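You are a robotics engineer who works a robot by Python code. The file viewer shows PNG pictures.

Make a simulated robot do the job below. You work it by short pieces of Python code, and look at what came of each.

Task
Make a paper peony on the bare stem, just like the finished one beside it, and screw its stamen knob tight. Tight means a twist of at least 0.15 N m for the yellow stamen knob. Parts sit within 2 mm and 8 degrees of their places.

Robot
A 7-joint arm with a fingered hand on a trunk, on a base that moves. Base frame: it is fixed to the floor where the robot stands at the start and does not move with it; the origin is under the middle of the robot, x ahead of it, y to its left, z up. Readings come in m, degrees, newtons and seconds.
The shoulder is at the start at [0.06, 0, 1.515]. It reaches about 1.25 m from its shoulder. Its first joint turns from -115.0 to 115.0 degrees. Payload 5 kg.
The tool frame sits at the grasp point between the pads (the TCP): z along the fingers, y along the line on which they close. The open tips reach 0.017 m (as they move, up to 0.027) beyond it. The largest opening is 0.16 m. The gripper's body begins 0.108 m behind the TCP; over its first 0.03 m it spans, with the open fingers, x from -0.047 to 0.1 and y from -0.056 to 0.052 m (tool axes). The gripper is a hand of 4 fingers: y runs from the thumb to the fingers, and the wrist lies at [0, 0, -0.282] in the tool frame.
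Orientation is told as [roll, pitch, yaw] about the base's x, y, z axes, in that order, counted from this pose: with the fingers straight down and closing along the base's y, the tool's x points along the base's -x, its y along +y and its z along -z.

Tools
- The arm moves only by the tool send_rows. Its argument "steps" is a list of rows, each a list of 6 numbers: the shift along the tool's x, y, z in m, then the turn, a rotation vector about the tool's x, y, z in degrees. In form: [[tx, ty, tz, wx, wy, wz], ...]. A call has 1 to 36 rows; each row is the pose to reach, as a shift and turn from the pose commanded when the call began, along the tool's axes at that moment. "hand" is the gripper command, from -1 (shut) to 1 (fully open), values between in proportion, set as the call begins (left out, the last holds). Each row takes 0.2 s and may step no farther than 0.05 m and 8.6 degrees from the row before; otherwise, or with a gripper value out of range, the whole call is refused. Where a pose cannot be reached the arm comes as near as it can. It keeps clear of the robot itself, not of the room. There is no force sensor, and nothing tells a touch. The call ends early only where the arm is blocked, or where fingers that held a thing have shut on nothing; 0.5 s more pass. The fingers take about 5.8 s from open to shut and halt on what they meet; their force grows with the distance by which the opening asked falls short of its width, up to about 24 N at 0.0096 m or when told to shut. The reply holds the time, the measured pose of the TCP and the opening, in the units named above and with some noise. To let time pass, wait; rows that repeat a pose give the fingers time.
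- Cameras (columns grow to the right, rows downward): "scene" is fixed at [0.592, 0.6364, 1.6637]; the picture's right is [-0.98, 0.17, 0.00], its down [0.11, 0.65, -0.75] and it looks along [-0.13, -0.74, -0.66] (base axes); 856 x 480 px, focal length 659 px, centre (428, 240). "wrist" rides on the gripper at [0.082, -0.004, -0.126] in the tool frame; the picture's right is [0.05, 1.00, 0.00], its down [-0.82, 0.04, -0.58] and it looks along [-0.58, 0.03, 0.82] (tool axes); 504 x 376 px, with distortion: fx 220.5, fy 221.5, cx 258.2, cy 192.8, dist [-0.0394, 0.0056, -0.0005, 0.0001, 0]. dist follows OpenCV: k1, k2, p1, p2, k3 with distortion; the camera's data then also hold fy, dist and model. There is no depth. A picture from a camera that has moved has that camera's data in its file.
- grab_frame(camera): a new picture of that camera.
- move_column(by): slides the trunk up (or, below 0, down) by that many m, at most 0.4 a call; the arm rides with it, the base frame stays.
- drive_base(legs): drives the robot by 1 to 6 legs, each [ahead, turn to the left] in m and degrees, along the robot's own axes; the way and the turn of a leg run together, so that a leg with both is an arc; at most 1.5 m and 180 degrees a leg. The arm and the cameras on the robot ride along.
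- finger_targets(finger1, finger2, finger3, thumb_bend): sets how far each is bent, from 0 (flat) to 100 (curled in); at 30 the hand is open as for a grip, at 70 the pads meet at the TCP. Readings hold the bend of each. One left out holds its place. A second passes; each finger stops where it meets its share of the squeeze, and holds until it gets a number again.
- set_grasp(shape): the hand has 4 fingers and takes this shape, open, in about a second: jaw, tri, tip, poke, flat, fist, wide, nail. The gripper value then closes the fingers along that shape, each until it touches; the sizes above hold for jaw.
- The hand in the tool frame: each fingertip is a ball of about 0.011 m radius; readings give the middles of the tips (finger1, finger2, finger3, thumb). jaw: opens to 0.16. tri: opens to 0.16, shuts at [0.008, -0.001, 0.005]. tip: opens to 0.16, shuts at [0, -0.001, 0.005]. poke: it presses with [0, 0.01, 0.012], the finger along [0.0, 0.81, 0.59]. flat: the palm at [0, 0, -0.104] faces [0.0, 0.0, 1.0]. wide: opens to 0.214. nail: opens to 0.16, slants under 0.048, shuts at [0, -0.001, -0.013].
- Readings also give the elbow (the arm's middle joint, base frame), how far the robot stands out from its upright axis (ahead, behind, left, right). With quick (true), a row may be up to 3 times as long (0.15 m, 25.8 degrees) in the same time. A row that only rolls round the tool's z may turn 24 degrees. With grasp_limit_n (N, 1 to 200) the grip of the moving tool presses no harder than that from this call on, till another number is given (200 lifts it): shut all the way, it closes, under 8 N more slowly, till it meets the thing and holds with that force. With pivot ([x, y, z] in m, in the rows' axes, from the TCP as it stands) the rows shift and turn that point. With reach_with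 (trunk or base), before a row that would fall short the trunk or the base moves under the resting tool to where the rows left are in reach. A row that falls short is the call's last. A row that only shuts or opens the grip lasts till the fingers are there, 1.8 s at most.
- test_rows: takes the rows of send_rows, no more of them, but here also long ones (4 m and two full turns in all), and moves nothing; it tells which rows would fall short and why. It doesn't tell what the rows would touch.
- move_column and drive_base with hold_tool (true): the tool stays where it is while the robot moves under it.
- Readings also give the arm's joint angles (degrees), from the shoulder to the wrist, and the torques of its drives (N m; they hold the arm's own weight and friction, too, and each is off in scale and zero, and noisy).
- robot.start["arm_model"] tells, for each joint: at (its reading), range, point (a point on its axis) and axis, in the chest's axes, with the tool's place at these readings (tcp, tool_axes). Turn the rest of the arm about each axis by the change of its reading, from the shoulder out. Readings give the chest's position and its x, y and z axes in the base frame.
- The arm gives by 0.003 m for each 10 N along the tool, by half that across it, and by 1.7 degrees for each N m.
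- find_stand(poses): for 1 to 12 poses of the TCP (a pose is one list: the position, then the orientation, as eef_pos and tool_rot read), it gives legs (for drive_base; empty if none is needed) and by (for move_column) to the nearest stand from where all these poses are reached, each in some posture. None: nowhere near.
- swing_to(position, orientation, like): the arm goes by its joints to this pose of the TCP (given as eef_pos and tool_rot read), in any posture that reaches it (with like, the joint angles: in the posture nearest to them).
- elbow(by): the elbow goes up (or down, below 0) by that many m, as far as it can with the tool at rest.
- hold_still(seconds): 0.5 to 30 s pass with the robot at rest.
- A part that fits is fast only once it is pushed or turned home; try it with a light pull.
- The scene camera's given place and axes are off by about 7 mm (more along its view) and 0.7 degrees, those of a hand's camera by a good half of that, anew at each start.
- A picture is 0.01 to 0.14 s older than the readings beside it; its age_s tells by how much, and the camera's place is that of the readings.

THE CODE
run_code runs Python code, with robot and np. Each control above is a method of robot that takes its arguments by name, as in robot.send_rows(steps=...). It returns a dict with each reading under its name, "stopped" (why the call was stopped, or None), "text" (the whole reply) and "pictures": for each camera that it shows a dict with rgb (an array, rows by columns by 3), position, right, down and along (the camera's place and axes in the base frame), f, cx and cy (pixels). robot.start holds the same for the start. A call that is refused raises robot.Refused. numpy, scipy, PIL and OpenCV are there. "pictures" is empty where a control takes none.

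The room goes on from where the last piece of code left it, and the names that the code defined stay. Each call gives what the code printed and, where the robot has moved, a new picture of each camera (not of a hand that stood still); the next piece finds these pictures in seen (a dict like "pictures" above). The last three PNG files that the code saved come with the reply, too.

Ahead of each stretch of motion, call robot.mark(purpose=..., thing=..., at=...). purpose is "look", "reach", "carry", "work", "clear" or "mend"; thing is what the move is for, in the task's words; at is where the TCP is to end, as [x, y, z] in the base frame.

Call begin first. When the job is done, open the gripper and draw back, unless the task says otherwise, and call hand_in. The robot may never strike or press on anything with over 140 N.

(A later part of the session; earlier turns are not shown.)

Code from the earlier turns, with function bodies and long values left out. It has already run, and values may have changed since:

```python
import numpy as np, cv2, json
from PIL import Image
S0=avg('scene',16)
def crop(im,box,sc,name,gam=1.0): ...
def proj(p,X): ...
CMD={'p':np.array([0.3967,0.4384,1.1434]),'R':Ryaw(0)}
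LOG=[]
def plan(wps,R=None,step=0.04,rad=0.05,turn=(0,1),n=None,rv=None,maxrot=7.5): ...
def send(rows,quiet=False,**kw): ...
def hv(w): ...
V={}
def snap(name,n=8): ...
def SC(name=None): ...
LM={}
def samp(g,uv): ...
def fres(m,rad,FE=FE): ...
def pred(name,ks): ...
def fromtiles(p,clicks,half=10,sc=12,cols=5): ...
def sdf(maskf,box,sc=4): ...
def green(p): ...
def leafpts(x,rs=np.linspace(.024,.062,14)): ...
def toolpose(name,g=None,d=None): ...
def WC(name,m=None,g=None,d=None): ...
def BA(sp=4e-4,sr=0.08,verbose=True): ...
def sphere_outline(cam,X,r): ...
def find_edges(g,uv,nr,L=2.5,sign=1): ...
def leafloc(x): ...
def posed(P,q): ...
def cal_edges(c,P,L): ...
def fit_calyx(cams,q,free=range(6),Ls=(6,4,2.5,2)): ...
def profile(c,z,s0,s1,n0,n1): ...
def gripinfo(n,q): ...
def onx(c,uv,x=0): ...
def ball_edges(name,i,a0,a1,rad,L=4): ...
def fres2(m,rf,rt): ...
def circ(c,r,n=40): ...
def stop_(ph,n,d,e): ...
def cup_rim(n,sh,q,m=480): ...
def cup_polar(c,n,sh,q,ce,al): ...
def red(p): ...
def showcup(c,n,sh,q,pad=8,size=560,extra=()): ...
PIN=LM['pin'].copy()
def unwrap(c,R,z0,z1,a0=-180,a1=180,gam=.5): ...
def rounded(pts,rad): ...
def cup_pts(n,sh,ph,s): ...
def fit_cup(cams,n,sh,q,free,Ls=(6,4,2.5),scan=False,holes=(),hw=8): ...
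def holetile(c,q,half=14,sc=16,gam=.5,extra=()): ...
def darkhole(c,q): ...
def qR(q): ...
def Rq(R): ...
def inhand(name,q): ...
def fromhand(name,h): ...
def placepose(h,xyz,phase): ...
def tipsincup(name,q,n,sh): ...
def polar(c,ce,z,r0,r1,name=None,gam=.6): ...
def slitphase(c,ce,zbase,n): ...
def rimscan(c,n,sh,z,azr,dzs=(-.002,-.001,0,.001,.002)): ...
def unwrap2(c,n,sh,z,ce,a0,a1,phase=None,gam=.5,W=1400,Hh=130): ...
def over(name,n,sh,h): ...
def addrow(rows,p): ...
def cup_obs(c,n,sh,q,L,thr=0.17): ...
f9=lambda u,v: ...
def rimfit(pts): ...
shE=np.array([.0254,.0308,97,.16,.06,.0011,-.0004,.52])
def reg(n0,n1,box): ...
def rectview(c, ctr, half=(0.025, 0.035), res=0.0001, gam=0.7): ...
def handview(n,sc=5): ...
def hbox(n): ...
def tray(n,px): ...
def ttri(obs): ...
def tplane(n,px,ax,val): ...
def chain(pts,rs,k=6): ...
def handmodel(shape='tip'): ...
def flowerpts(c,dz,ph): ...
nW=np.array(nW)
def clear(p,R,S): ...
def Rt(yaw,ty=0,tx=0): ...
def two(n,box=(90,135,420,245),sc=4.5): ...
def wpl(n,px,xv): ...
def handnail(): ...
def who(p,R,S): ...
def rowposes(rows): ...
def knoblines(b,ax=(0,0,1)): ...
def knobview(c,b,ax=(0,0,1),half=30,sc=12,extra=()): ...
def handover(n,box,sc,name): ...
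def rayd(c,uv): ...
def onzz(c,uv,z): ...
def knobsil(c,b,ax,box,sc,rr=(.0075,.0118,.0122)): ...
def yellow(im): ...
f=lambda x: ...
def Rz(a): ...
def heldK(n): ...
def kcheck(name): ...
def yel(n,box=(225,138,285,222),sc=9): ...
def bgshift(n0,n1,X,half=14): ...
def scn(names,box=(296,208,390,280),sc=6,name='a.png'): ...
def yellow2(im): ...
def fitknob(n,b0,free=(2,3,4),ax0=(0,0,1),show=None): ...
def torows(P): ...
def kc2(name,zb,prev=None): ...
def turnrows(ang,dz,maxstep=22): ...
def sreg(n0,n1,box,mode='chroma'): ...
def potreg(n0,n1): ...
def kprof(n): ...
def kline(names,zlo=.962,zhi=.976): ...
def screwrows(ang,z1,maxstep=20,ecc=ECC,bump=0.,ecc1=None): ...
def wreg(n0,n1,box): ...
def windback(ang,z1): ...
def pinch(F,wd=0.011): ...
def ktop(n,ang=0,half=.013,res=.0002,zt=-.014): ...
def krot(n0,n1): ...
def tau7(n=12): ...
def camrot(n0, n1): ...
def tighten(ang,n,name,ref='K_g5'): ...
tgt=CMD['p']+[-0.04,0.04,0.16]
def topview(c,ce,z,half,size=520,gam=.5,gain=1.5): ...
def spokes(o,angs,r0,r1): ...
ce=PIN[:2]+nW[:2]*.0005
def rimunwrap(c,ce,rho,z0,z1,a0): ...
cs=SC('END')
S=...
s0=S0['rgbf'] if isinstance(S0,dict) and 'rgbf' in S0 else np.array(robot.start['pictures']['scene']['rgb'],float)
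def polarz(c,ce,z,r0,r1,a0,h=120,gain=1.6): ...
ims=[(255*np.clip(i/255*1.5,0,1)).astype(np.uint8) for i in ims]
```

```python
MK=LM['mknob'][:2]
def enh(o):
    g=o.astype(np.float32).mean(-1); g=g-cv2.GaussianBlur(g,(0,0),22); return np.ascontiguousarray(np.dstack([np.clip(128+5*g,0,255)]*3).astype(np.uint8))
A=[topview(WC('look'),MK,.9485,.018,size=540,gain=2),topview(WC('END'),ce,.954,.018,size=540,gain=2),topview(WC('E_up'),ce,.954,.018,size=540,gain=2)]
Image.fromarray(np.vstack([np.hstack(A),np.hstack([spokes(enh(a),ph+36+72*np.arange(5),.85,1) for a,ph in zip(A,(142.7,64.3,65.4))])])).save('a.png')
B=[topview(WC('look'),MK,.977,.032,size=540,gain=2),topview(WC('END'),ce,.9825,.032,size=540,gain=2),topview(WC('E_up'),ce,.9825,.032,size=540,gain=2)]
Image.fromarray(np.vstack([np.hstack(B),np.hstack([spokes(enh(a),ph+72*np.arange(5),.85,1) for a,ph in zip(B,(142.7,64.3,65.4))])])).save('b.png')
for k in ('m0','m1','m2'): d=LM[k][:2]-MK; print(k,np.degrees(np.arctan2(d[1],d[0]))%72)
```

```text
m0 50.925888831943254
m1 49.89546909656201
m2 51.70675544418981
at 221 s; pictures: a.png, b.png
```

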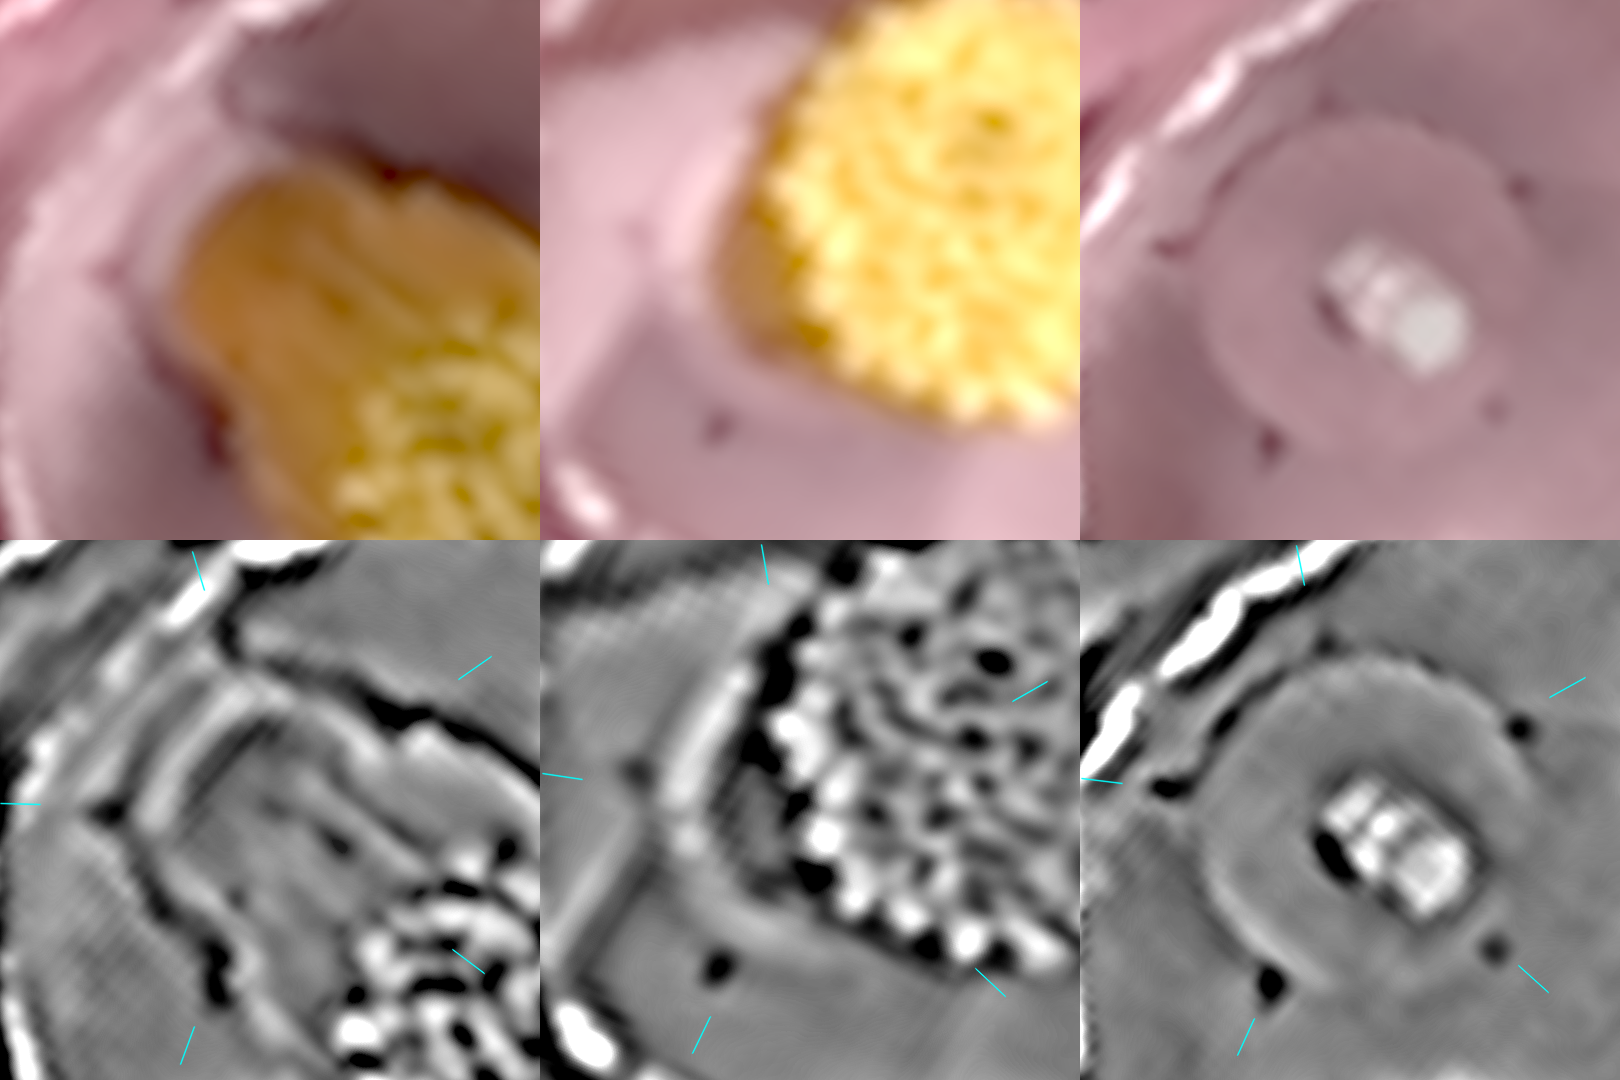

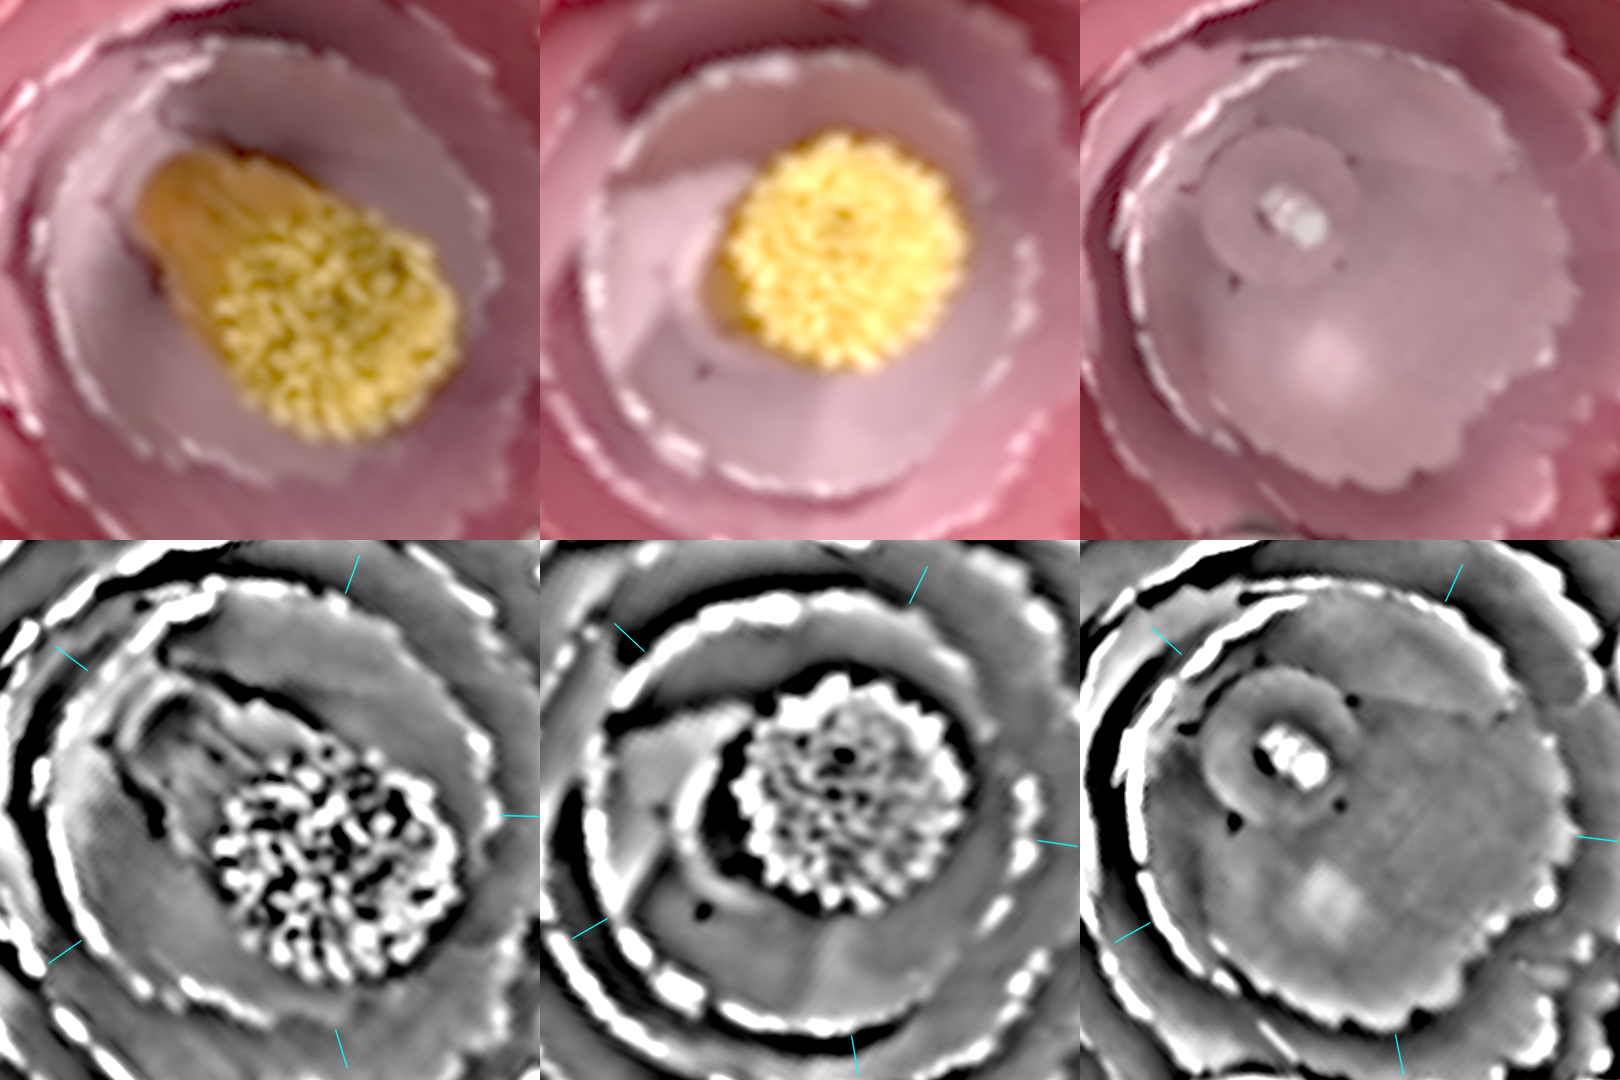

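Request:
hand_in()

```text
Handed in.
```

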